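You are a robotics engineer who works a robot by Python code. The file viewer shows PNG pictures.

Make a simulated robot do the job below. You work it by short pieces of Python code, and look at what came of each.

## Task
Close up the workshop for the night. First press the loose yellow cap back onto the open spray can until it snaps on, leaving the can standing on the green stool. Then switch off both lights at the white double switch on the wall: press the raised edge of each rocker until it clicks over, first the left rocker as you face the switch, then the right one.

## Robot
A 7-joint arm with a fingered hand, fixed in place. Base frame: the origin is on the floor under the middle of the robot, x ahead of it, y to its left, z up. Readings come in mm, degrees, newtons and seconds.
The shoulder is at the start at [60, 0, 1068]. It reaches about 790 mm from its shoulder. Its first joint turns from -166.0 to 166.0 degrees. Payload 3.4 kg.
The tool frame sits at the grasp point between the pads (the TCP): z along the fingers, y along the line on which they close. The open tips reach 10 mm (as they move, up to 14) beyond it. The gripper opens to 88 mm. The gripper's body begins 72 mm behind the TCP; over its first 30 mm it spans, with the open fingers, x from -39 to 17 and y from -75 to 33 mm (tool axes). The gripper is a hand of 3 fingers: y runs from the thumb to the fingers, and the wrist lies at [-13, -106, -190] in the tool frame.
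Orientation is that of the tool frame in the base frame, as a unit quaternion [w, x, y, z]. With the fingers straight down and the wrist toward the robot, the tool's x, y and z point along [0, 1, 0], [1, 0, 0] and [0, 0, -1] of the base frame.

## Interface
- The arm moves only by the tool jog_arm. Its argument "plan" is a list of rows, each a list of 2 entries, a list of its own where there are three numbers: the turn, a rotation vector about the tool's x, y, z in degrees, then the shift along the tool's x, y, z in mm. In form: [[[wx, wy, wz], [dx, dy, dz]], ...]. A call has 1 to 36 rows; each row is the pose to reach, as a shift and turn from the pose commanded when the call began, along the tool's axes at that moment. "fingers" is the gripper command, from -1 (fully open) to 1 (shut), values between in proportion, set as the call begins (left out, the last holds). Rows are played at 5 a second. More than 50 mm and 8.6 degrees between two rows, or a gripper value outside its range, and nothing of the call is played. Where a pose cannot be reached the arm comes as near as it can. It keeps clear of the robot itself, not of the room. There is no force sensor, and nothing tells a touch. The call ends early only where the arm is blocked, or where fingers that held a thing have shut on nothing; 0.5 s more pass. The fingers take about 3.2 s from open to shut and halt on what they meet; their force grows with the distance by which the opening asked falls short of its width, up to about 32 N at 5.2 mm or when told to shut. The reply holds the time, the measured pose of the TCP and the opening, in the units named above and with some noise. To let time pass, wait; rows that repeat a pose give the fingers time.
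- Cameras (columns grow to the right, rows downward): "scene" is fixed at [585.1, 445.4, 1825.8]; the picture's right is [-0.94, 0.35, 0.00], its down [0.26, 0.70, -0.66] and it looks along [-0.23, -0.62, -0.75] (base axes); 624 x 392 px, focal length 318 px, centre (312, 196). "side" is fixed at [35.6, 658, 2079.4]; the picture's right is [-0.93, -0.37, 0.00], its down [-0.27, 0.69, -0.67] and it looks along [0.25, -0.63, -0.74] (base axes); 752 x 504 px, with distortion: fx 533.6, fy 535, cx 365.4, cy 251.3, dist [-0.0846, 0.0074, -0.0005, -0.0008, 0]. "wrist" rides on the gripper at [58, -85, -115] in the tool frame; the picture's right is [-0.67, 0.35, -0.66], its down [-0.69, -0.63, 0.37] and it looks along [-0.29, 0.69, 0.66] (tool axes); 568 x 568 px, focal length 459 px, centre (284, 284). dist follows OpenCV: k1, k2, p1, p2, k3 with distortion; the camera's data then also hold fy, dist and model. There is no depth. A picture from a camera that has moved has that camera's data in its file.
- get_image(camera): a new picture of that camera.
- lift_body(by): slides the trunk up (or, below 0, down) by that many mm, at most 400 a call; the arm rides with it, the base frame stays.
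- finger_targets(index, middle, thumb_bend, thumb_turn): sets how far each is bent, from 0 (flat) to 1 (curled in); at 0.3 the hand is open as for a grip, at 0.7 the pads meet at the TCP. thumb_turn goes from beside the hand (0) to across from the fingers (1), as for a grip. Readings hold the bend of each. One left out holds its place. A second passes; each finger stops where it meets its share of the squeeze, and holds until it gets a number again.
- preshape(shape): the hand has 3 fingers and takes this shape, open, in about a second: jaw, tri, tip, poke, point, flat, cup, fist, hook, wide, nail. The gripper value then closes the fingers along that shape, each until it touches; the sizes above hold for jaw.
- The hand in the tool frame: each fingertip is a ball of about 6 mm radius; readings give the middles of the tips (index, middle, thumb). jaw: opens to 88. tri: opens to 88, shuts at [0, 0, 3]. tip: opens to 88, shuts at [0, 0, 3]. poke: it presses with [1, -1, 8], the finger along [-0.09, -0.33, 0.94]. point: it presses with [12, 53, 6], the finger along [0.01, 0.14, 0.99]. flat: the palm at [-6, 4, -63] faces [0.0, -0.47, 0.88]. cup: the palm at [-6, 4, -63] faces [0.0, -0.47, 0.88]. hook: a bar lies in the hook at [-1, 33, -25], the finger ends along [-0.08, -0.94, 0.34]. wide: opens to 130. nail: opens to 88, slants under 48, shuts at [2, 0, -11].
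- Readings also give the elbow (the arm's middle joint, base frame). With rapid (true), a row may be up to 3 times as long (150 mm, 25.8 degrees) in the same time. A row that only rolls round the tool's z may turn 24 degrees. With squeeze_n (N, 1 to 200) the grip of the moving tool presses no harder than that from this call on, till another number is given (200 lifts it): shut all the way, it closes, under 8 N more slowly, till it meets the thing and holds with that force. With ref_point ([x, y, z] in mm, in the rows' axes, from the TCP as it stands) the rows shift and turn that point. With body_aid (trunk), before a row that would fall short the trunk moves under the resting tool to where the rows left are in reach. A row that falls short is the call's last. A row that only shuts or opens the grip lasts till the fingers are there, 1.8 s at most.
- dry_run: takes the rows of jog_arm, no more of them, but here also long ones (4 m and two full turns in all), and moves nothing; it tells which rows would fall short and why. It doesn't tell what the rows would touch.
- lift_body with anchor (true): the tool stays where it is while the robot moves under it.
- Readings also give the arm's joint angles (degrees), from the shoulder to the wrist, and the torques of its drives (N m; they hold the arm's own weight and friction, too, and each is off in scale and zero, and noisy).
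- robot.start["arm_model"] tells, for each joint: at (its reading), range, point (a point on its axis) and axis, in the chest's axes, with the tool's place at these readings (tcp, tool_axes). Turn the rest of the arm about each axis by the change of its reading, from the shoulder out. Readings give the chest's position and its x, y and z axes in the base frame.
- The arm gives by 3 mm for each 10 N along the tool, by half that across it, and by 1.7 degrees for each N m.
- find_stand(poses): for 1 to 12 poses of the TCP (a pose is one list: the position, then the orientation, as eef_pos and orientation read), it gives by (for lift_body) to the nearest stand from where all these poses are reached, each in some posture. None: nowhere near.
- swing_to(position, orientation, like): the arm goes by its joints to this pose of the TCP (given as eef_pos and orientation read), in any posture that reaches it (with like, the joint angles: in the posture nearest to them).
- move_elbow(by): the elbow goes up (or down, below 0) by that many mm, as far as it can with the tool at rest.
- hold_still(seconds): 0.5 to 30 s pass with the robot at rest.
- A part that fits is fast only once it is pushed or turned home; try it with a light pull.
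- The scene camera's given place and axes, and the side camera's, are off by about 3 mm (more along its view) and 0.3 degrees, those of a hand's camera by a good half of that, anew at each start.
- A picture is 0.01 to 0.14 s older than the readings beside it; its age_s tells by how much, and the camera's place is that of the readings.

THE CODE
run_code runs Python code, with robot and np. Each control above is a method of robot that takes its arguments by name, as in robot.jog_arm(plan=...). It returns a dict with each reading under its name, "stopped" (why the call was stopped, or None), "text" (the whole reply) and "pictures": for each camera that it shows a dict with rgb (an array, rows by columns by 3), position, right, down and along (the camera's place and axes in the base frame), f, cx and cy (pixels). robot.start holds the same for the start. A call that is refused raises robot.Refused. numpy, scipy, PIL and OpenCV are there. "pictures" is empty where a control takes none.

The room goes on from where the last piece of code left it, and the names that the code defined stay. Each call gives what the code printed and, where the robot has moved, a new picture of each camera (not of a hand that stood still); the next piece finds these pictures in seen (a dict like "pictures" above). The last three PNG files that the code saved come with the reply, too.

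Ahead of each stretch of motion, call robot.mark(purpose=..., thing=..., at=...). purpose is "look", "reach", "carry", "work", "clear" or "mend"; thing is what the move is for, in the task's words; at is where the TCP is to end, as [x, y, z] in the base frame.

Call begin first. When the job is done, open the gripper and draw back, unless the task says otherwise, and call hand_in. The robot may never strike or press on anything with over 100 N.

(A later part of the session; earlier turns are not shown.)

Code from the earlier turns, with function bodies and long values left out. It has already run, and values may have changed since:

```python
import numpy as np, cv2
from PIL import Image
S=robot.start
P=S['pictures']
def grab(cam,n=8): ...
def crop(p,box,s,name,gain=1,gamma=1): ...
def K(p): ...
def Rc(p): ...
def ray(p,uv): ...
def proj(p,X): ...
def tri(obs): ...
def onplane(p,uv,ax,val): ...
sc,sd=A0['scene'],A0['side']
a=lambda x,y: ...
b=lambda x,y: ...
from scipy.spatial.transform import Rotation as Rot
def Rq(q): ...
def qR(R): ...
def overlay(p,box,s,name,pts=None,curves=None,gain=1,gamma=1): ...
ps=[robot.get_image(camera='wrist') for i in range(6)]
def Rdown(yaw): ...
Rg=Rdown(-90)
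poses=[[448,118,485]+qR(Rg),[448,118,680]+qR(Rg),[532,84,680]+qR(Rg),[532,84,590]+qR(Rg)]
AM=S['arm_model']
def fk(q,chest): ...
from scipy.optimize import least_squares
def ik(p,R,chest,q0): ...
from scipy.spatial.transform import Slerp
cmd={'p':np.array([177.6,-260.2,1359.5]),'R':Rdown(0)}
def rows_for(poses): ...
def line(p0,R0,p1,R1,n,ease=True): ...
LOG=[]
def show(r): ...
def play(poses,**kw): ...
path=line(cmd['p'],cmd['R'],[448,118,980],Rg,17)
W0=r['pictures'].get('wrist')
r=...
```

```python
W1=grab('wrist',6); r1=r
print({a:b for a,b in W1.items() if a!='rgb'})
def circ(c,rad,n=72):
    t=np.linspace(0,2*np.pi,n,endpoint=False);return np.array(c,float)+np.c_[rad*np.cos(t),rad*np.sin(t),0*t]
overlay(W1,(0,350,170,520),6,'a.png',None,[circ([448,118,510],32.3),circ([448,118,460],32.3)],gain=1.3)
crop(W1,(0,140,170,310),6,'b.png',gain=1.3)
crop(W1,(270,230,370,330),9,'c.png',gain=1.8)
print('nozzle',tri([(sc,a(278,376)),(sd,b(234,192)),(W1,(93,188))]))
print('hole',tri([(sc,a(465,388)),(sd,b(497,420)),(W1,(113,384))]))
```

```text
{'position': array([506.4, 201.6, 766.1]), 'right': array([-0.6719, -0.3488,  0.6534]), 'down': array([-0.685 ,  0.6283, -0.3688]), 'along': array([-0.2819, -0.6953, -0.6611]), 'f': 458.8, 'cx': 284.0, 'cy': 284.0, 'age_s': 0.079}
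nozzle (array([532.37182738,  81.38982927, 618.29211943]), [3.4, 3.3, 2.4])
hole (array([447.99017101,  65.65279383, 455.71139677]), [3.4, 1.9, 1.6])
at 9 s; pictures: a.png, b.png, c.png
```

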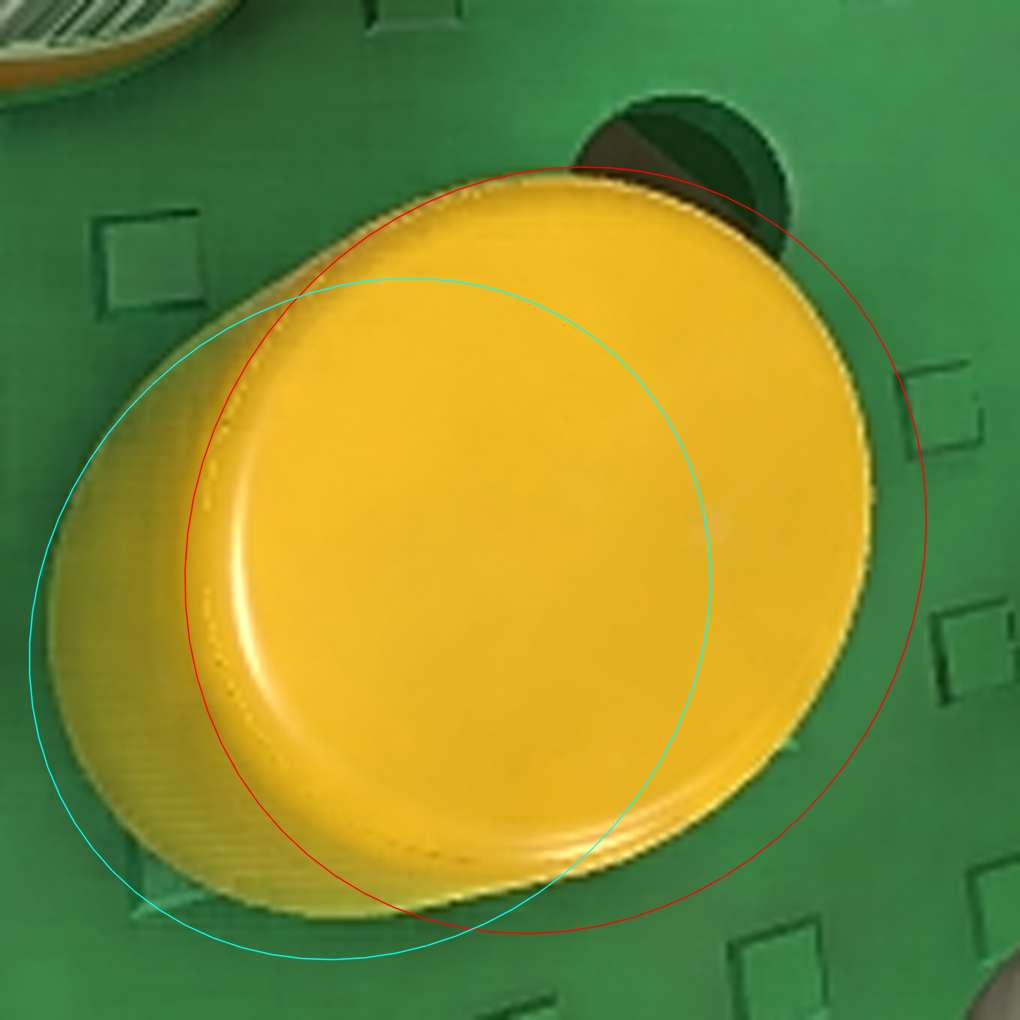

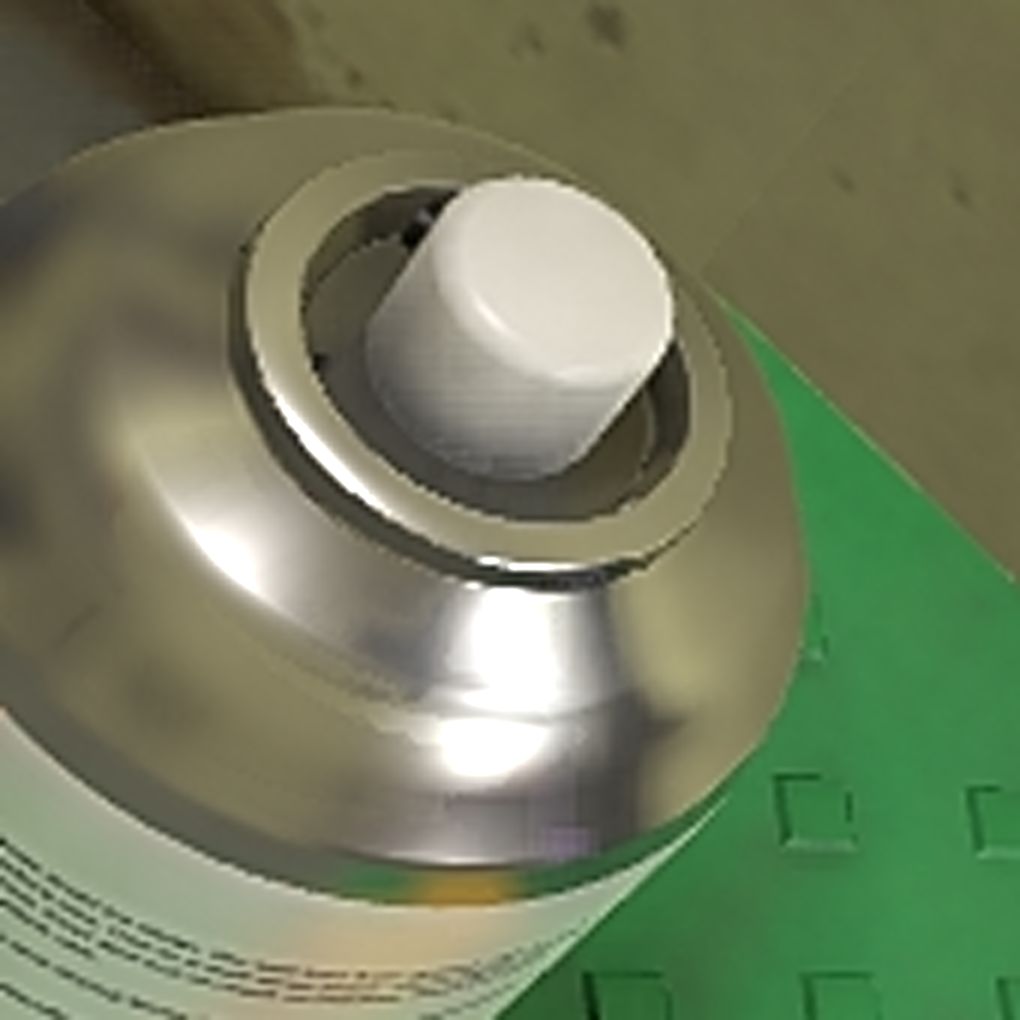

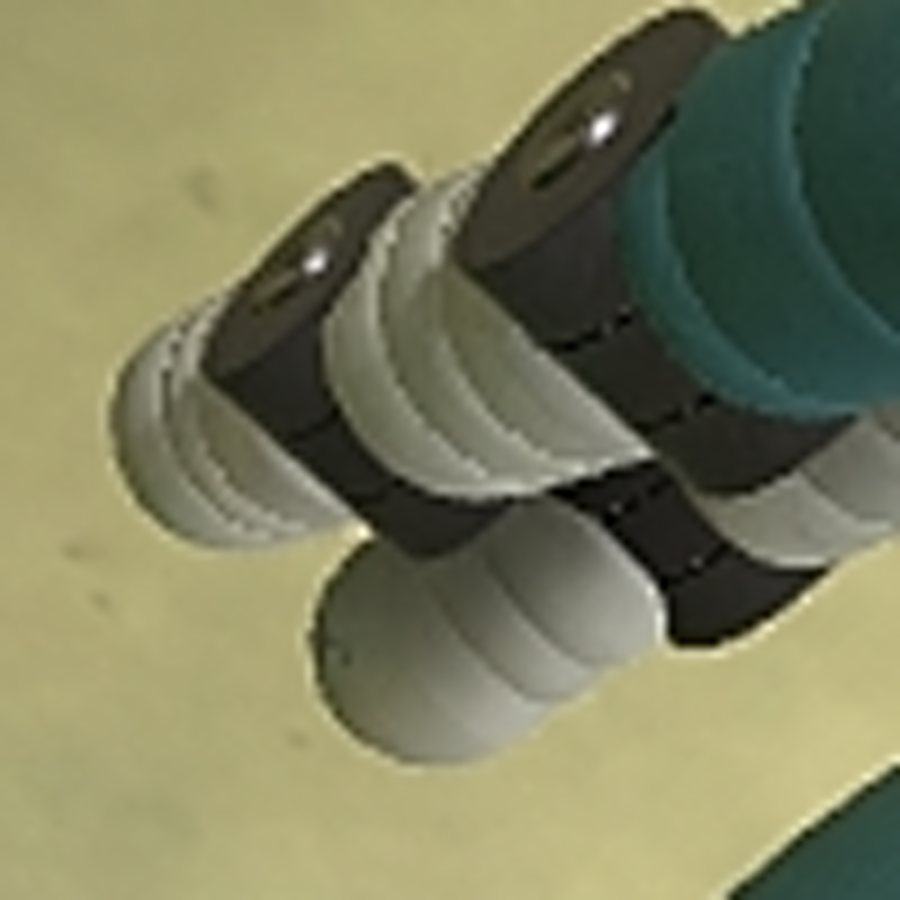

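```python
def camtool(p,r):
    R=Rq(r['orientation']);return R.T@(np.array(p['position'])-r['eef_pos']),Rc(p)@R
print(camtool(W1,r1));print(camtool(P['wrist'],S))
ct,cR=camtool(W1,r1)
CT={'position':ct,'right':cR[0],'down':cR[1],'along':cR[2],'f':458.8,'cx':284.,'cy':284.}
print(proj(CT,r1['fingertips']))
def yellow_contour(p,box=None):
    im=np.asarray(p['rgb']).astype(np.float32);s=4
    big=cv2.resize(im,None,fx=s,fy=s,interpolation=cv2.INTER_CUBIC)
    m=((big[...,0]>0.95*big[...,1])&(big[...,2]<0.42*big[...,0])&(big[...,0]>45)).astype(np.uint8)
    if box is not None:
        mm=np.zeros_like(m);mm[box[1]*s:box[3]*s,box[0]*s:box[2]*s]=1;m*=mm
    cs,_=cv2.findContours(m,cv2.RETR_EXTERNAL,cv2.CHAIN_APPROX_NONE)
    c=max(cs,key=cv2.contourArea)[:,0].astype(float);return (c+.5)/s
def sdist(pts,uv):
    from scipy.spatial import ConvexHull
    h=ConvexHull(uv).equations
    return (pts@h[:,:2].T+h[:,2]).max(1)
def capmodel(x,y,z0,Rb,Rt,H,rf):
    return np.vstack([circ([x,y,z0],Rb,120)]+[circ([x,y,z0+H-rf+rf*np.sin(t)],Rt-rf+rf*np.cos(t),120) for t in np.linspace(0,np.pi/2,6)])
cc=yellow_contour(W1,(0,370,170,520))[::6]
for z0 in (448,452,456):
    s=least_squares(lambda v:sdist(cc,proj(W1,capmodel(v[0],v[1],z0,v[2],v[3],v[4],3))),[448,118,32,32,48],loss='soft_l1',f_scale=.3)
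    print(z0,s.x.round(2),s.fun.std())
    for p,bx in((sc,(304,340,328,368)),(sd,(291,428,320,460))):
        c2=yellow_contour(p,bx)[::2]
        s2=least_squares(lambda v:sdist(c2,proj(p,capmodel(v[0],v[1],z0,v[2],v[2]*s.x[3]/s.x[2],v[3],3))),[448,118,32,48]);print('    ',s2.x.round(2))
def fitcirc(p,uv,z,c0):
    X=np.array([onplane(p,u,2,z) for u in uv])
    s=least_squares(lambda v:np.hypot(X[:,0]-v[0],X[:,1]-v[1])-v[2],c0);return s.x.round(2),s.fun.std().round(2)
B=lambda l:np.array(l)/6+[0,140]
lab1=B([(2,708),(60,768),(130,818),(200,855),(300,890),(400,905),(500,905),(600,882),(680,842)])
inn1=B([(302,300),(315,370),(360,437),(430,492),(500,516),(570,521),(640,497),(680,455),(692,400),(680,345),(320,237),(370,197),(430,185)])
for z in (570,575,580):print('label',z,fitcirc(W1,lab1,z,[532,82,31]))
for z in (600,605,610):print('inner',z,fitcirc(W1,inn1,z,[532,82,13]))
crop(W1,(140,468,240,568),9,'c.png',gain=1.8)
Image.fromarray(np.asarray(W0['rgb']).astype(np.uint8)).save('a.png') if W0 else None
```

```text
(array([  57.26514374,  -84.6       , -116.17186971]), array([[-0.66928104,  0.3488    , -0.65608236],
       [-0.68646971, -0.6283    ,  0.36605706],
       [-0.28454213,  0.6953    ,  0.65996712]]))
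(array([  59.10832809,  -85.96870214, -116.43851512]), array([[-0.66995078,  0.34583377, -0.65695772],
       [-0.68413651, -0.6311556 ,  0.36564046],
       [-0.28829879,  0.69435645,  0.65927762]]))
[[294.57896126 271.96376676]
 [315.6608716  295.29781841]
 [181.80825069 518.11626131]]
448 [446.45 111.31  32.13  32.24  42.18] 0.9423795465579005
     [445.43 108.63  30.73  42.04]
     [453.21 113.83  31.98  43.38]
452 [447.2  112.44  31.73  31.84  41.66] 0.9424667094403719
     [445.83 109.61  30.64  41.93]
     [452.19 115.16  31.9   43.28]
456 [447.96 113.58  31.32  31.43  41.18] 0.9423595462679525
     [446.24 110.59  30.55  41.82]
     [451.16 116.5   31.82  43.18]
label 570 (array([533.56,  72.15,  33.26]), np.float64(0.1))
label 575 (array([532.86,  75.45,  32.42]), np.float64(0.09))
label 580 (array([532.17,  78.75,  31.57]), np.float64(0.09))
inner 600 (array([532.61,  76.56,  13.06]), np.float64(0.07))
inner 605 (array([531.82,  80.32,  12.67]), np.float64(0.07))
inner 610 (array([531.03,  84.08,  12.27]), np.float64(0.06))
at 9 s; pictures: c.png
```

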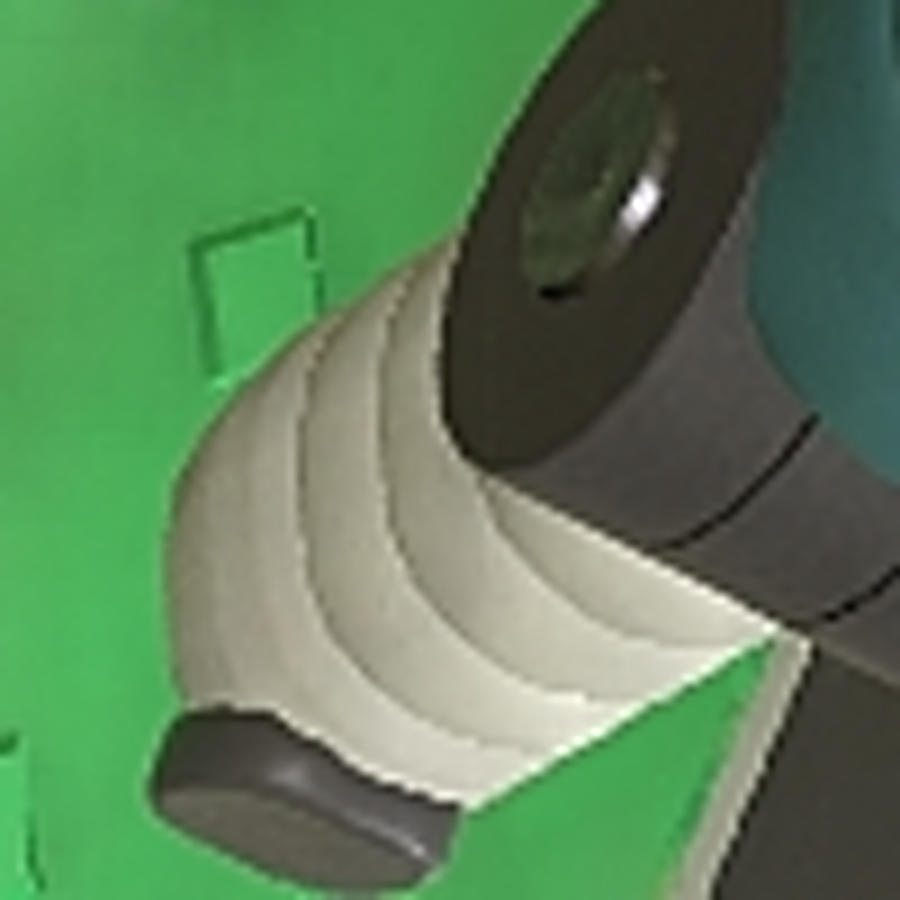

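```python
robot.mark(purpose="reach",thing="yellow cap",at=[449,113,575])
r2=play(line(cmd['p'],cmd['R'],[448,113,575],Rg,4))
W2=grab('wrist',6);print({a:b for a,b in W2.items() if a!='rgb'});print(camtool(W2,r2))
crop(W2,(60,0,290,230),4,'b.png',gain=1.3)
```

```text
{'stopped': None, 'time_s': 10.2, 'eef_pos': [450.4, 112.6, 575.4], 'orientation': [0.0, 1.0, 0.0, 0.002], 'finger_gap': 88.0, 'fingertips': [[4.9, 49.1, 1.8], [-9.1, 49.8, 2.9], [-0.3, -49.4, 1.5]], 'bend': [0.3, 0.3, 0.3, 0.97], 'joint angles': [8.8, 46.6, 52.0, 95.5, -61.0, 91.4, 152.2], 'joint torques': [0.27, -10.46, 3.29, -2.83, -0.29, 0.28, 0.04], 'elbow': [265.3, -7.0, 901.2], 'chest position': [0.9, -0.3, 736.9]}
 cmd [448. 113. 575.] err [ 2.4 -0.4  0.4] rot err [ 0.   -0.23 -0.  ]
{'position': array([508.5, 197.2, 690.4]), 'right': array([-0.6716, -0.3486,  0.6538]), 'down': array([-0.6844,  0.63  , -0.367 ]), 'along': array([-0.284 , -0.6939, -0.6617]), 'f': 458.8, 'cx': 284.0, 'cy': 284.0, 'age_s': 0.097}
(array([  58.55953336,  -84.6       , -114.76668093]), array([[-0.66897944,  0.3486    , -0.65648116],
       [-0.68586252, -0.63      ,  0.36425947],
       [-0.28664452,  0.6939    ,  0.66055871]]))
at 10 s; pictures: scene, wrist, side, b.png
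```

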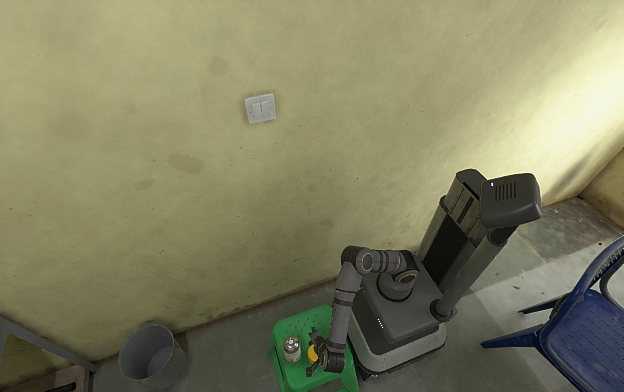

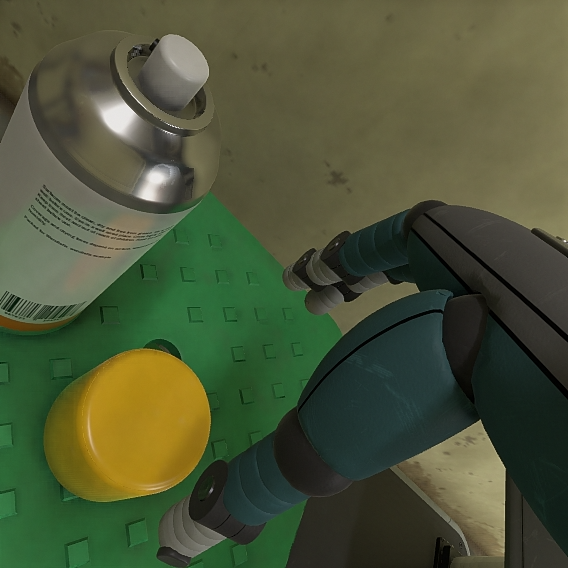

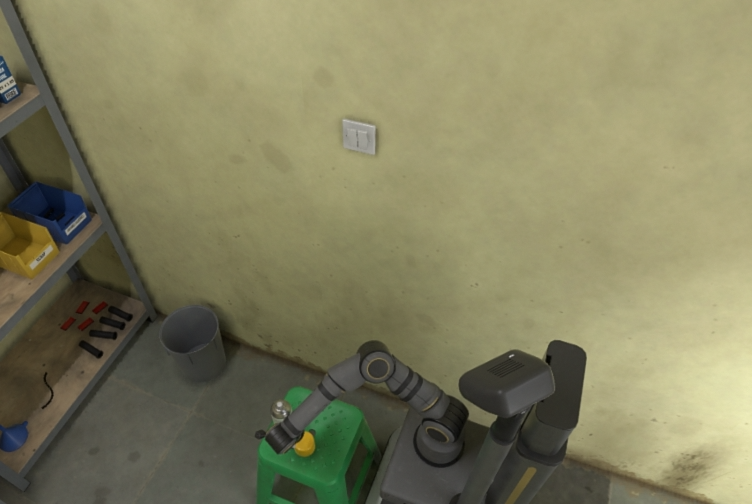

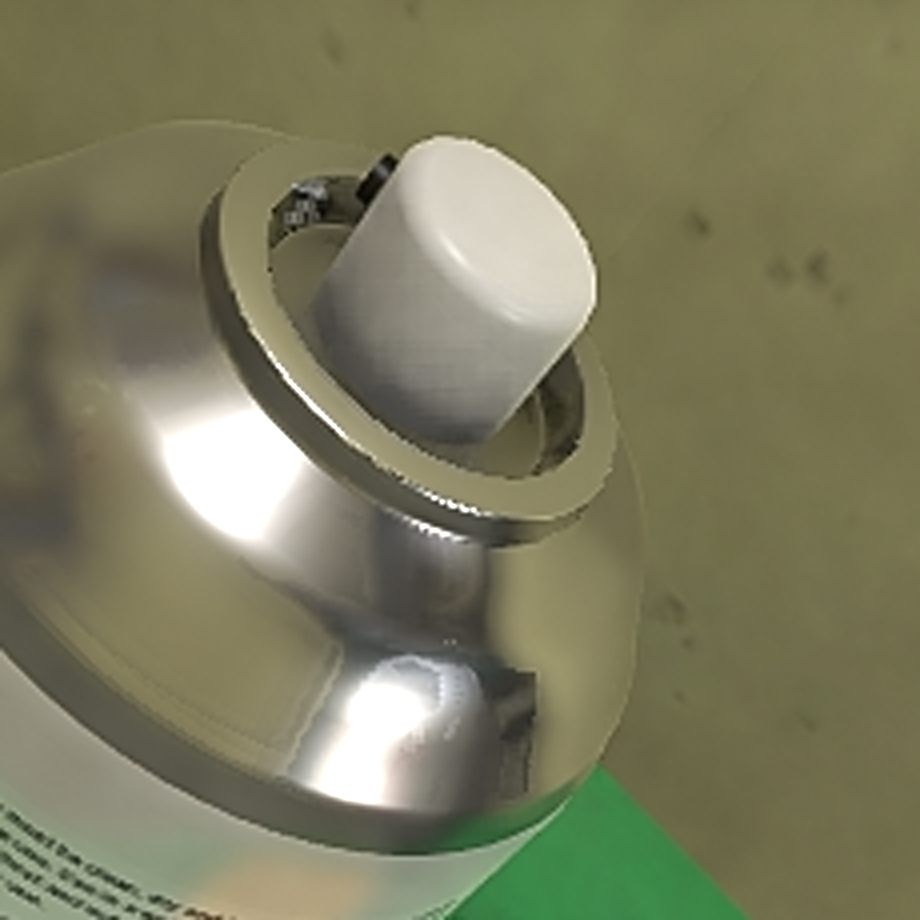

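```python
B2=lambda l:np.array(l)/4+[60,0]
lab2=B2([(2,648),(60,702),(120,752),(200,800),(280,832),(360,852),(430,856),(490,846),(540,823)])
inn2=B2([(270,235),(277,285),(310,345),(360,403),(420,450),(480,476),(520,478),(565,458),(585,410),(575,350),(280,200),(310,178),(350,176)])
def cres(p,uv,c,rad):
    X=np.array([onplane(p,u,2,c[2]) for u in uv]);return np.hypot(X[:,0]-c[0],X[:,1]-c[1])-rad
s=least_squares(lambda v:np.r_[cres(W1,lab1,v[:3],v[3]),cres(W2,lab2,v[:3],v[3])],[532,80,580,31.5]);print('label',s.x.round(2),s.fun.std())
s=least_squares(lambda v:np.r_[cres(W1,inn1,v[:3],v[3]),cres(W2,inn2,v[:3],v[3])],[532,80,605,12.5]);print('inner',s.x.round(2),s.fun.std())
print('nozzle',tri([(W1,B([(560,277)])[0]),(W2,B2([(503,230)])[0])]))
from scipy.ndimage import map_coordinates
def refine(p,pts,chan,w=2.5):
    # subpixel edge along normals of a closed contour
    t=np.roll(pts,-4,0)-np.roll(pts,4,0);n=np.c_[t[:,1],-t[:,0]];n/=np.linalg.norm(n,axis=1)[:,None]
    d=np.linspace(-w,w,41);out=[]
    for q,m in zip(pts,n):
        xy=q+d[:,None]*m-.5;v=map_coordinates(chan,[xy[:,1],xy[:,0]],order=3,mode='nearest',prefilter=False)
        g=np.abs(np.gradient(v));out.append(q+d[g.argmax()]*m)
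    return np.array(out)
cc1=refine(W1,yellow_contour(W1,(0,370,170,520))[::6],W1['rgb'][...,0])
cc2=refine(W2,yellow_contour(W2,(30,340,220,520))[::6],W2['rgb'][...,0])
s=least_squares(lambda v:np.r_[sdist(cc1,proj(W1,capmodel(*v))),sdist(cc2,proj(W2,capmodel(*v)))],[448,112,452,32,32,42,3],loss='soft_l1',f_scale=.3)
print('cap',s.x.round(2),s.fun.std());capv=s.x
for p,c in((W1,cc1),(W2,cc2)):
  for z0 in (450,454):
    s=least_squares(lambda v:sdist(c,proj(p,capmodel(v[0],v[1],z0,*v[2:]))),[448,112,32,32,42,3],loss='soft_l1',f_scale=.3);print(z0,s.x.round(2),s.fun.std())
overlay(W2,(0,0,300,520),2,'a.png',None,[circ(capv[:3],capv[3]),circ(capv[:3]+[0,0,capv[5]],capv[4]-capv[6]),circ([532,80,582],31.3),circ([532,80,452],31.3)],gain=1.3)
```

```text
label [532.73  79.26 580.06  31.36] 0.38324382275457874
inner [533.09  77.12 600.58  12.96] 0.47911970844996066
nozzle (array([533.30307172,  76.87272043, 610.24603505]), [0.8, 0.8])
cap [445.34 108.74 434.41  33.05  33.7   61.8   20.61] 1.7668889981641112
450 [447.04 112.04  32.8   32.27  43.73   5.02] 1.5661364381077725
454 [447.79 113.18  32.38  31.86  43.18   4.96] 1.5661363883509105
450 [449.1  112.47  32.49  32.09  45.87   5.56] 1.5782698570235798
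454 [450.09 113.88  31.95  31.55  45.1    5.47] 1.5782700390911693
at 10 s; pictures: a.png
```

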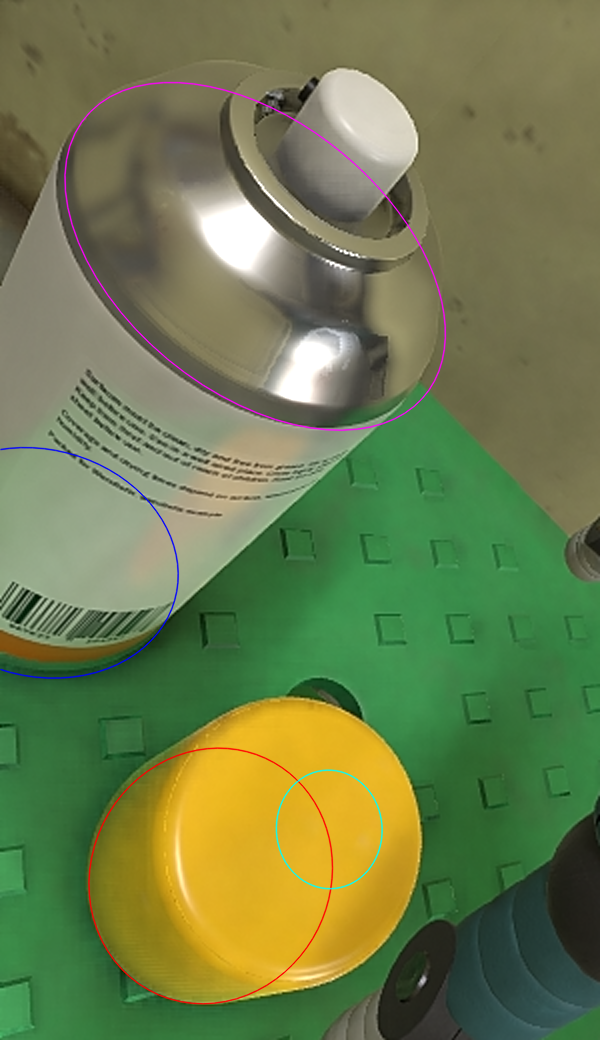

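```python
def yellow_contour(p,box=None,rg=0.72,br=0.45):
    im=np.asarray(p['rgb']).astype(np.float32);s=4
    big=cv2.resize(im,None,fx=s,fy=s,interpolation=cv2.INTER_CUBIC)
    m=((big[...,0]>rg*big[...,1])&(big[...,2]<br*big[...,0])&(big[...,0]>45)).astype(np.uint8)
    if box is not None:
        mm=np.zeros_like(m);mm[box[1]*s:box[3]*s,box[0]*s:box[2]*s]=1;m*=mm
    cs,_=cv2.findContours(m,cv2.RETR_EXTERNAL,cv2.CHAIN_APPROX_NONE)
    c=max(cs,key=cv2.contourArea)[:,0].astype(float);return (c+.5)/s
cc1=refine(W1,yellow_contour(W1,(0,370,170,520))[::6],W1['rgb'][...,0])
cc2=refine(W2,yellow_contour(W2,(30,340,220,520))[::6],W2['rgb'][...,0])
def sh(p,d):
    q=dict(p);q['position']=np.array(p['position'])+d;return q
for p,c in((W1,cc1),(W2,cc2)):
  for z0 in (450,454):
    s=least_squares(lambda v:sdist(c,proj(p,capmodel(v[0],v[1],z0,*v[2:]))),[448,112,32,32,42,3],loss='soft_l1',f_scale=.3);print(z0,s.x.round(2),s.fun.std())
def f(v):
    d=v[7:10];a_,b_=sh(W1,-d/2),sh(W2,d/2);c=v[10:12]
    return np.r_[sdist(cc1,proj(a_,capmodel(*v[:7]))),sdist(cc2,proj(b_,capmodel(*v[:7]))),(d-[-1,-.3,.4])/1.0,
      8*cres(a_,lab1,[*c,v[12]],v[13]),8*cres(b_,lab2,[*c,v[12]],v[13]),8*cres(a_,inn1,[*c,v[14]],v[15]),8*cres(b_,inn2,[*c,v[14]],v[15]),
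      proj(a_,[*c,v[16]])[0]-B([(560,277)])[0],proj(b_,[*c,v[16]])[0]-B2([(503,230)])[0]]
s=least_squares(f,[448,112,452,32,32,42,3,0,0,0,532,80,580,31,603,12.7,615],loss='soft_l1',f_scale=.5);print(s.x.round(2),s.fun.std());J=s.x
capv=J[:7]
overlay(sh(W2,J[7:10]/2),(0,0,300,520),2,'a.png',None,[circ(capv[:3],capv[3]),circ(capv[:3]+[0,0,capv[5]],capv[4]-capv[6]),circ([*J[10:12],J[12]],J[13]),circ([*J[10:12],capv[2]],J[13])],gain=1.3)
```

```text
450 [447.42 112.54  32.65  32.11  45.6    5.45] 0.13176350516589896
454 [448.17 113.67  32.24  31.71  45.03   5.39] 0.13176350853900515
450 [449.06 112.36  32.63  32.1   45.31   5.06] 0.21890628727108064
454 [450.05 113.77  32.08  31.57  44.56   4.98] 0.2189062880331094
[ 4.4834e+02  1.1259e+02  4.5035e+02  3.2580e+01  3.2070e+01  4.5580e+01
  5.3500e+00 -1.4700e+00  3.8000e-01  6.0000e-01  5.3310e+02  7.7190e+01
  5.7765e+02  3.1830e+01  6.0076e+02  1.2930e+01  6.1068e+02] 0.3380718611739462
at 10 s; pictures: a.png
```

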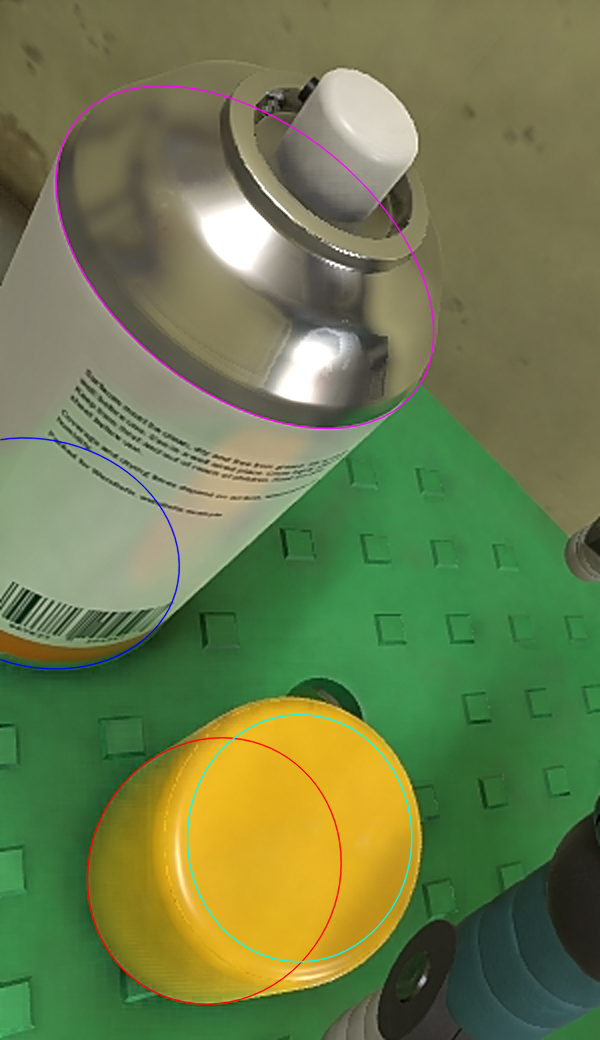

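```python
cmd['p']=cmd['p']+[1.8,-0.5,0.5]; cmd['R']=Rot.from_rotvec(np.radians([0,-0.2,0])).as_matrix()@Rg
G=np.array([450.5,111,478.])
robot.mark(purpose="reach",thing="yellow cap",at=G.tolist())
r3=play(line(cmd['p'],cmd['R'],G,Rg,6))
W3=grab('wrist',3)
cc3=refine(W3,yellow_contour(W3,(100,260,420,540))[::6],W3['rgb'][...,0])
overlay(W3,(0,0,568,568),2,'a.png',None,[circ(capv[:3],capv[3]),circ(capv[:3]+[0,0,capv[5]],capv[4]-capv[6])],gain=1.3)
if not r3['stopped']:
    r4=play([(G,Rg)],fingers=1,squeeze_n=25)
    print(r4['text'])
```

```text
{'stopped': None, 'time_s': 11.9, 'eef_pos': [450.4, 111.8, 478.3], 'orientation': [-0.001, 1.0, -0.001, -0.002], 'finger_gap': 88.0, 'fingertips': [[4.9, 49.1, 1.8], [-9.1, 49.8, 2.9], [-0.3, -49.4, 1.5]], 'bend': [0.3, 0.3, 0.3, 0.97], 'joint angles': [4.2, 58.7, 44.5, 93.9, -67.8, 83.8, 158.5], 'joint torques': [0.14, -12.13, 3.34, -2.25, -0.2, 0.32, 0.04], 'elbow': [296.4, 8.2, 851.5], 'chest position': [0.0, 1.2, 737.0]}
 cmd [450.5 111.  478. ] err [-0.1  0.8  0.3] rot err [ 0.11  0.23 -0.11]
{'stopped': None, 'time_s': 13.8, 'eef_pos': [450.4, 111.8, 478.4], 'orientation': [-0.001, 1.0, 0.0, -0.002], 'finger_gap': 52.7, 'fingertips': [[5.3, 36.0, 2.6], [-9.9, 35.7, 3.3], [0.2, -34.9, 1.1]], 'bend': [0.43, 0.43, 0.51, 0.99], 'joint angles': [4.2, 58.6, 44.5, 93.9, -67.8, 83.8, 158.4], 'joint torques': [-0.04, -11.59, 3.35, -2.55, -0.2, 0.39, 0.0], 'elbow': [296.4, 8.2, 851.5], 'chest position': [0.0, 1.2, 737.0]}
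 cmd [450.5 111.  478. ] err [-0.1  0.8  0.4] rot err [ 0.11  0.23 -0.  ]
time_s: 13.8
eef_pos: [450.4, 111.8, 478.4]
orientation: [-0.001, 1.0, 0.0, -0.002]
finger_gap: 52.7
shape: jaw
bend: [0.43, 0.43, 0.51, 0.99]
fingertips: [[5.3, 36.0, 2.6], [-9.9, 35.7, 3.3], [0.2, -34.9, 1.1]]
joint angles: [4.2, 58.6, 44.5, 93.9, -67.8, 83.8, 158.4]
joint torques: [-0.04, -11.59, 3.35, -2.55, -0.2, 0.39, 0.0]
elbow: [296.4, 8.2, 851.5]
joints allow a turn about the tool's z of: [90.0, -360.0]
trunk travel left (down, up): [-211.0, 379.0]
chest position: [0.0, 1.2, 737.0]
chest axes: [[1.0, 0.0, 0.0], [0.0, 1.0, -0.0008], [0.0, 0.0008, 1.0]]
at 14 s; pictures: scene, wrist, side, a.png
```

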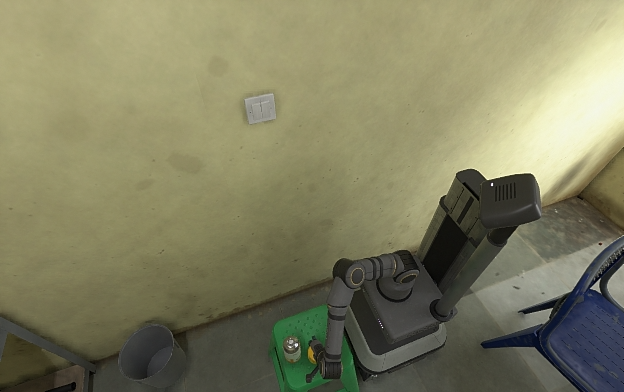

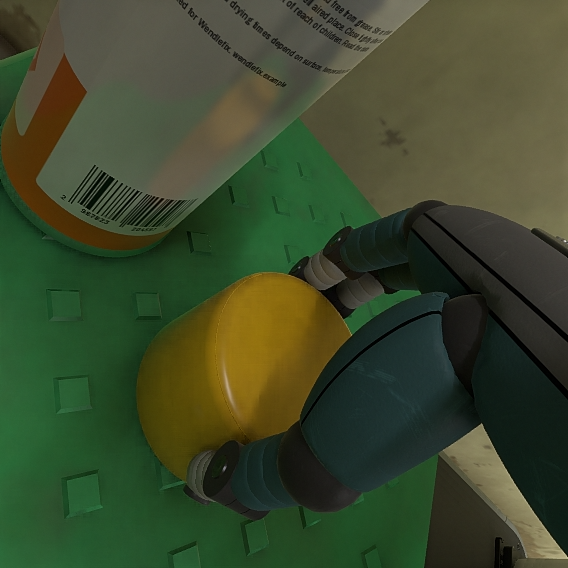

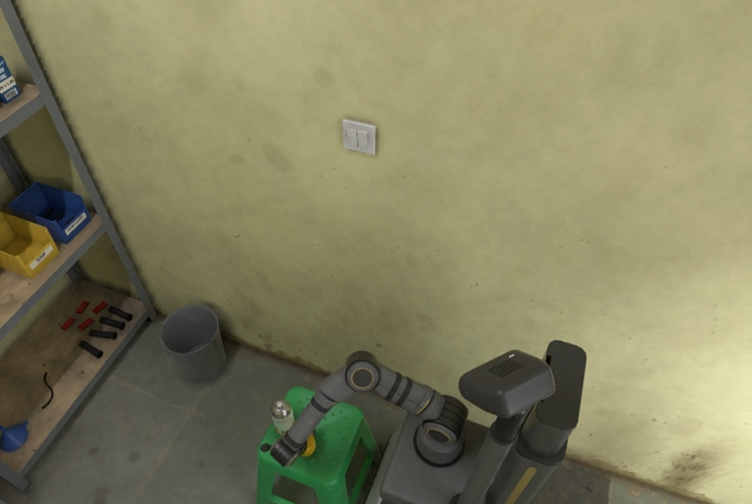

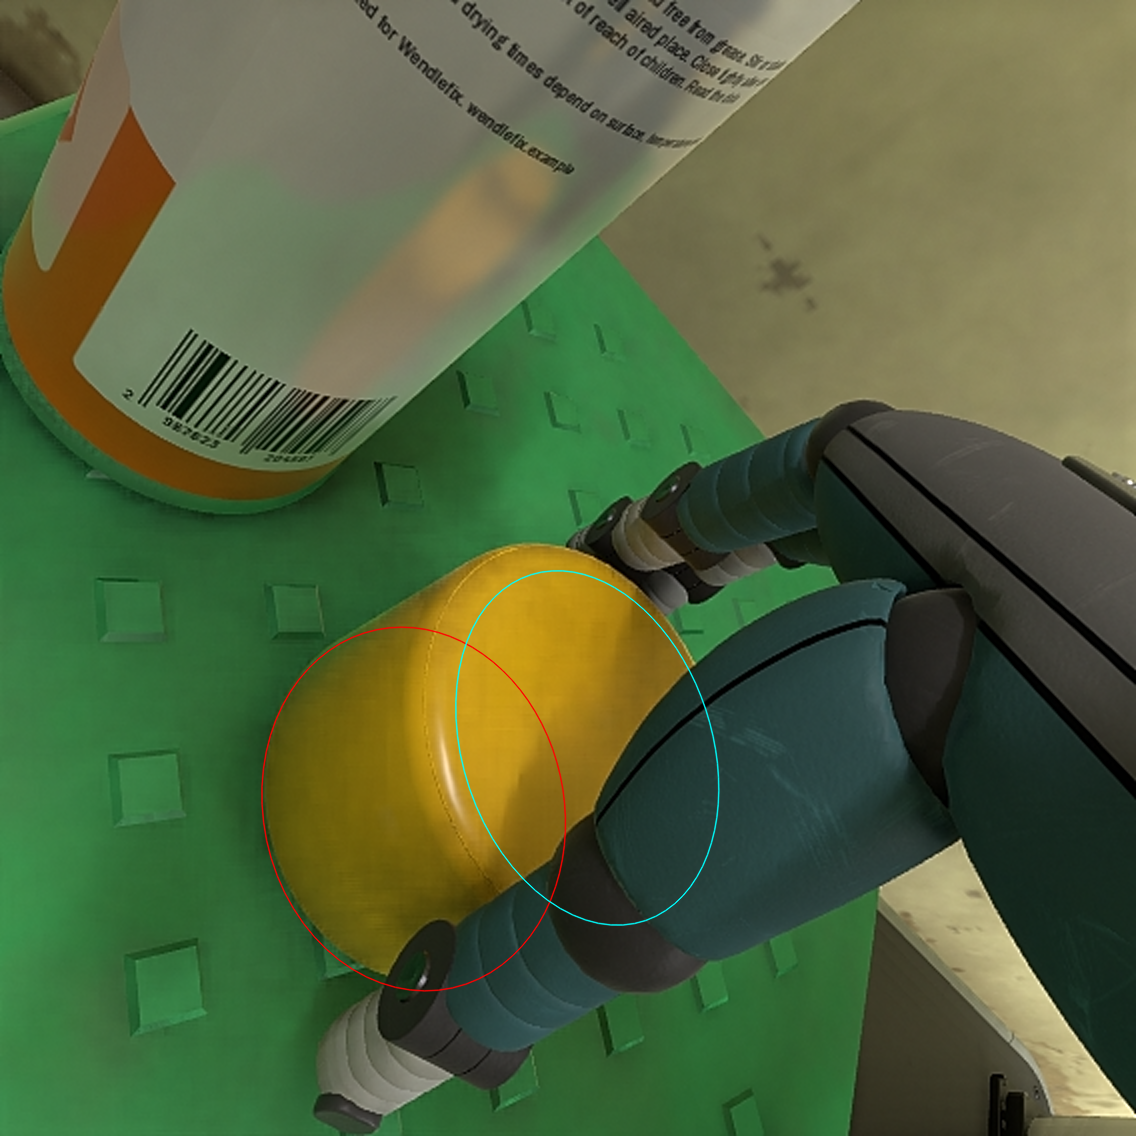

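```python
W4=grab('wrist',6);print(W3['position'],W4['position'],camtool(W4,r4))
def capcont(p):
    c=refine(p,yellow_contour(p,(100,250,420,540),br=0.3)[::6],p['rgb'][...,0]);return c
def keep(c):
    # drop the part hidden by the thumb
    a0=np.array([350,325.]);a1=np.array([175,465.]);n=np.array([a1[1]-a0[1],a0[0]-a1[0]]);n/=np.linalg.norm(n)
    k=((c-a0)@n<0)&~((c[:,0]>180)&(c[:,1]>340))
    return c[k]
cc3=keep(capcont(W3));cc4=keep(capcont(W4))
def capm(v,dims):
    X=capmodel(0,0,0,*dims);return X@Rot.from_rotvec(np.radians([v[3],v[4],0])).as_matrix().T+v[:3]
for p,c in((W1,cc1),(W2,cc2),(W3,cc3),(W4,cc4)):
    s=least_squares(lambda v:sdist(c,proj(p,capm(v,capv[3:]))),[448,112,450,0,0],loss='soft_l1',f_scale=.3);print(s.x.round(2),s.fun.std().round(2),(s.x[:3]-p['position']).round(2))
# lower edge of label (orange -> metal)
def edge_on(p,c,rad,angs,chan,w=3):
    t=np.radians(angs);X=np.array(c)+np.c_[rad*np.cos(t),rad*np.sin(t),0*t];uv=proj(p,X)
    tt=np.gradient(uv,axis=0);n=np.c_[tt[:,1],-tt[:,0]];n/=np.linalg.norm(n,axis=1)[:,None]
    d=np.linspace(-w,w,61);out=[]
    for q,m in zip(uv,n):
        if q.min()<w+1 or q.max()>567-w: continue
        xy=q+d[:,None]*m-.5;v=map_coordinates(chan,[xy[:,1],xy[:,0]],order=3,mode='nearest',prefilter=False)
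        out.append(q+d[np.abs(np.gradient(v)).argmax()]*m)
    return np.array(out)
lb3=np.array([(10,330),(40,390),(100,452),(160,486),(230,500),(290,491)])/2
for z in (452,455,458):print(z,fitcirc(W3,lb3,z,[532,78,31]))
c0,_=fitcirc(W3,lb3,455,[532,78,31])
lb3=edge_on(W3,[c0[0],c0[1],455],c0[2],np.arange(45,155,3),W3['rgb'][...,0])
lb2=edge_on(W2,[c0[0],c0[1],455],c0[2],np.arange(45,145,3),W2['rgb'][...,0]-W2['rgb'][...,2],4)
im=crop(W4,(0,100,400,520),2,None,1.4).copy()
for q in np.r_[lb3,cc4]: cv2.circle(im,(int(q[0]*2),int((q[1]-100)*2)),1,(255,0,255),-1)
Image.fromarray(im).save('a.png')
for z in (452,455,458):print(z,fitcirc(W3,lb3,z,[532,78,31]),fitcirc(W2,lb2,z,[532,78,31]))
```

```text
[509.1 194.6 592.9] [509.  194.6 593. ] (array([  58.14146469,  -83.02926765, -114.66765366]), array([[-0.66743607,  0.34828197, -0.65803341],
       [-0.68734878, -0.62807439,  0.36480917],
       [-0.28626488,  0.69591756,  0.65865981]]))
code10:13: RuntimeWarning: invalid value encountered in divide
  t=np.roll(pts,-4,0)-np.roll(pts,4,0);n=np.c_[t[:,1],-t[:,0]];n/=np.linalg.norm(n,axis=1)[:,None]
[4.4743e+02 1.1272e+02 4.5034e+02 1.3000e-01 1.9000e-01] 0.11 [ -58.97  -88.88 -315.76]
[4.4900e+02 1.1252e+02 4.5024e+02 8.0000e-02 3.6000e-01] 0.17 [ -59.5   -84.68 -240.16]
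[447.53 113.54 451.61   3.75   1.79] 1.65 [ -61.57  -81.06 -141.29]
[446.35 112.68 451.83   3.57   2.28] 1.59 [ -62.65  -81.92 -141.17]
452 (array([533.45,  75.29,  31.15]), np.float64(0.12))
455 (array([532.93,  77.83,  30.48]), np.float64(0.12))
458 (array([532.41,  80.37,  29.82]), np.float64(0.11))
452 (array([533.84,  73.04,  33.12]), np.float64(0.07)) (array([536.21,  73.13,  35.33]), np.float64(0.08))
455 (array([533.31,  75.63,  32.41]), np.float64(0.07)) (array([535.86,  74.7 ,  34.89]), np.float64(0.08))
458 (array([532.78,  78.21,  31.71]), np.float64(0.07)) (array([535.51,  76.26,  34.44]), np.float64(0.08))
at 14 s; pictures: a.png
```

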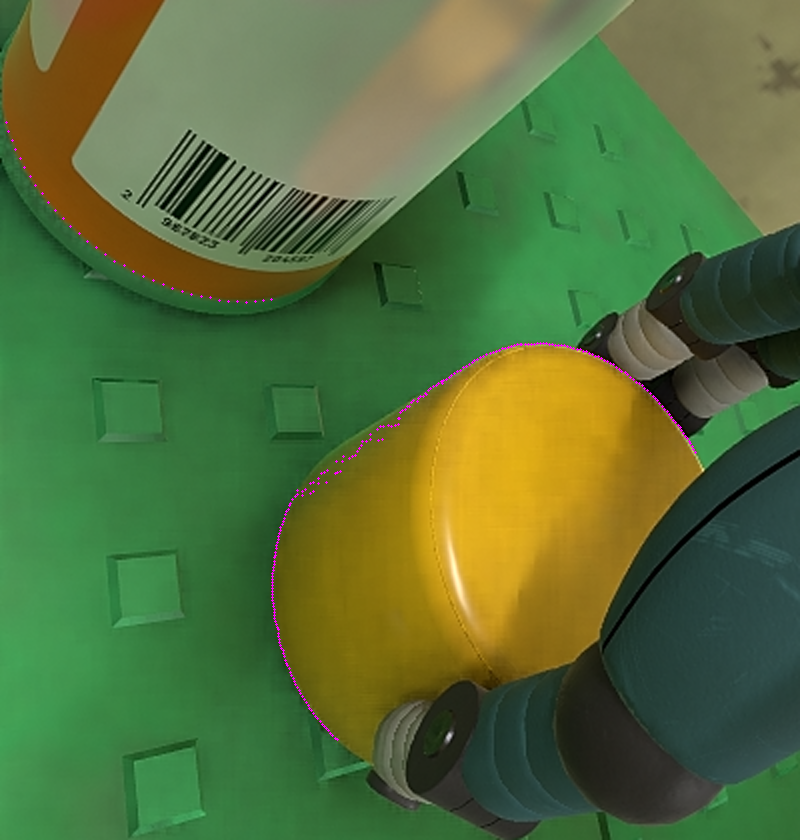

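```python
np.set_printoptions(suppress=True)
from scipy.spatial import ConvexHull
def hull_samples(uv,step=2):
    h=uv[ConvexHull(uv).vertices];h=np.r_[h,h[:1]];L=np.r_[0,np.cumsum(np.linalg.norm(np.diff(h,axis=0),axis=1))]
    s_=np.arange(0,L[-1],step);q=np.c_[np.interp(s_,L,h[:,0]),np.interp(s_,L,h[:,1])]
    t=np.roll(q,-1,0)-np.roll(q,1,0);n=np.c_[t[:,1],-t[:,0]];return q,n/np.linalg.norm(n,axis=1)[:,None]
def search(p,q,n,w):
    d=np.linspace(-w,w,int(20*w)+1);xy=q[:,None]+d[None,:,None]*n[:,None]-.5
    g=sum(np.gradient(map_coordinates(np.asarray(p['rgb'],float)[...,k],[xy[...,1],xy[...,0]],order=3,mode='nearest',prefilter=False),axis=1)**2 for k in range(3))
    return q+d[g.argmax(1)][:,None]*n
def fitcap(p,v0,dims,mask=None,fixtilt=False):
    v=np.array(v0,float)
    for w in (6,3,1.5):
        q,n=hull_samples(proj(p,capm(v,dims)))
        if mask is not None: k=mask(q);q,n=q[k],n[k]
        c=search(p,q,n,w)
        s=least_squares(lambda u:np.r_[sdist(c,proj(p,capm(u,dims))),(100 if fixtilt else 0)*u[3:]],v,loss='soft_l1',f_scale=.3);v=s.x
    return v,c,s.fun.std()
held=lambda c:~((c[:,0]>180)&(c[:,1]>322))
V={}
for k,p,m,v0 in(('1',W1,None,[448,112.5,450,0,0]),('2',W2,None,[448,112.5,450,0,0]),('3',W3,held,[448.5,112,450,0,0]),('4',W4,held,[447.5,111,450,0,0])):
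    v,c,e=fitcap(p,v0,capv[3:],m);V[k]=(v,c);print(k,v.round(2),round(e,2),(v[:3]-p['position']).round(2))
```

```text
1 [447.43 112.74 450.43   0.09   0.24] 0.1 [ -58.97  -88.86 -315.67]
2 [449.02 112.51 450.25   0.05   0.32] 0.16 [ -59.48  -84.69 -240.15]
3 [448.58 111.31 450.11   0.26   0.16] 0.28 [ -60.52  -83.29 -142.79]
4 [447.33 110.54 450.46   0.1    0.78] 0.22 [ -61.67  -84.06 -142.54]
at 14 s; pictures: none, as the robot has not moved
```

```python
T=np.array([536.6,76.5,650.])
robot.mark(purpose="carry",thing="yellow cap",at=T.tolist())
d=T-G;pts=[(0,486),(0,505),(0,537),(0,572),(0.0,607),(0.07,638),(0.27,660),(0.55,668),(0.8,664),(0.95,657),(1,650)]
r5=play([(np.array([G[0]+d[0]*t,G[1]+d[1]*t,z]),Rg) for t,z in pts])
W5=grab('wrist',6);print(W5['position'],camtool(W5,r5))
crop(W5,(0,240,380,568),3,'a.png',gain=1.4)
```

```text
{'stopped': None, 'time_s': 16.6, 'eef_pos': [535.5, 75.9, 649.4], 'orientation': [0.001, 1.0, 0.0, -0.001], 'finger_gap': 51.4, 'fingertips': [[5.3, 36.0, 2.6], [-9.9, 35.7, 3.3], [0.2, -34.9, 1.1]], 'bend': [0.43, 0.43, 0.52, 0.99], 'joint angles': [6.7, 49.2, 48.2, 69.9, -63.7, 100.0, 130.7], 'joint torques': [0.31, -12.9, 2.89, -3.47, -0.44, 0.19, 0.05], 'elbow': [275.6, 0.1, 888.3], 'chest position': [0.0, 1.1, 737.2]}
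 cmd [536.6  76.5 650. ] err [-1.1 -0.6 -0.6] rot err [-0.11  0.11 -0.  ]
[593.2 160.4 765. ] (array([  57.46851606,  -84.26851606, -115.88393703]), array([[-0.66951317,  0.34901317, -0.65556557],
       [-0.68566989, -0.62983011,  0.36511314],
       [-0.28537984,  0.69397984,  0.66106136]]))
at 17 s; pictures: scene, wrist, side, a.png
```

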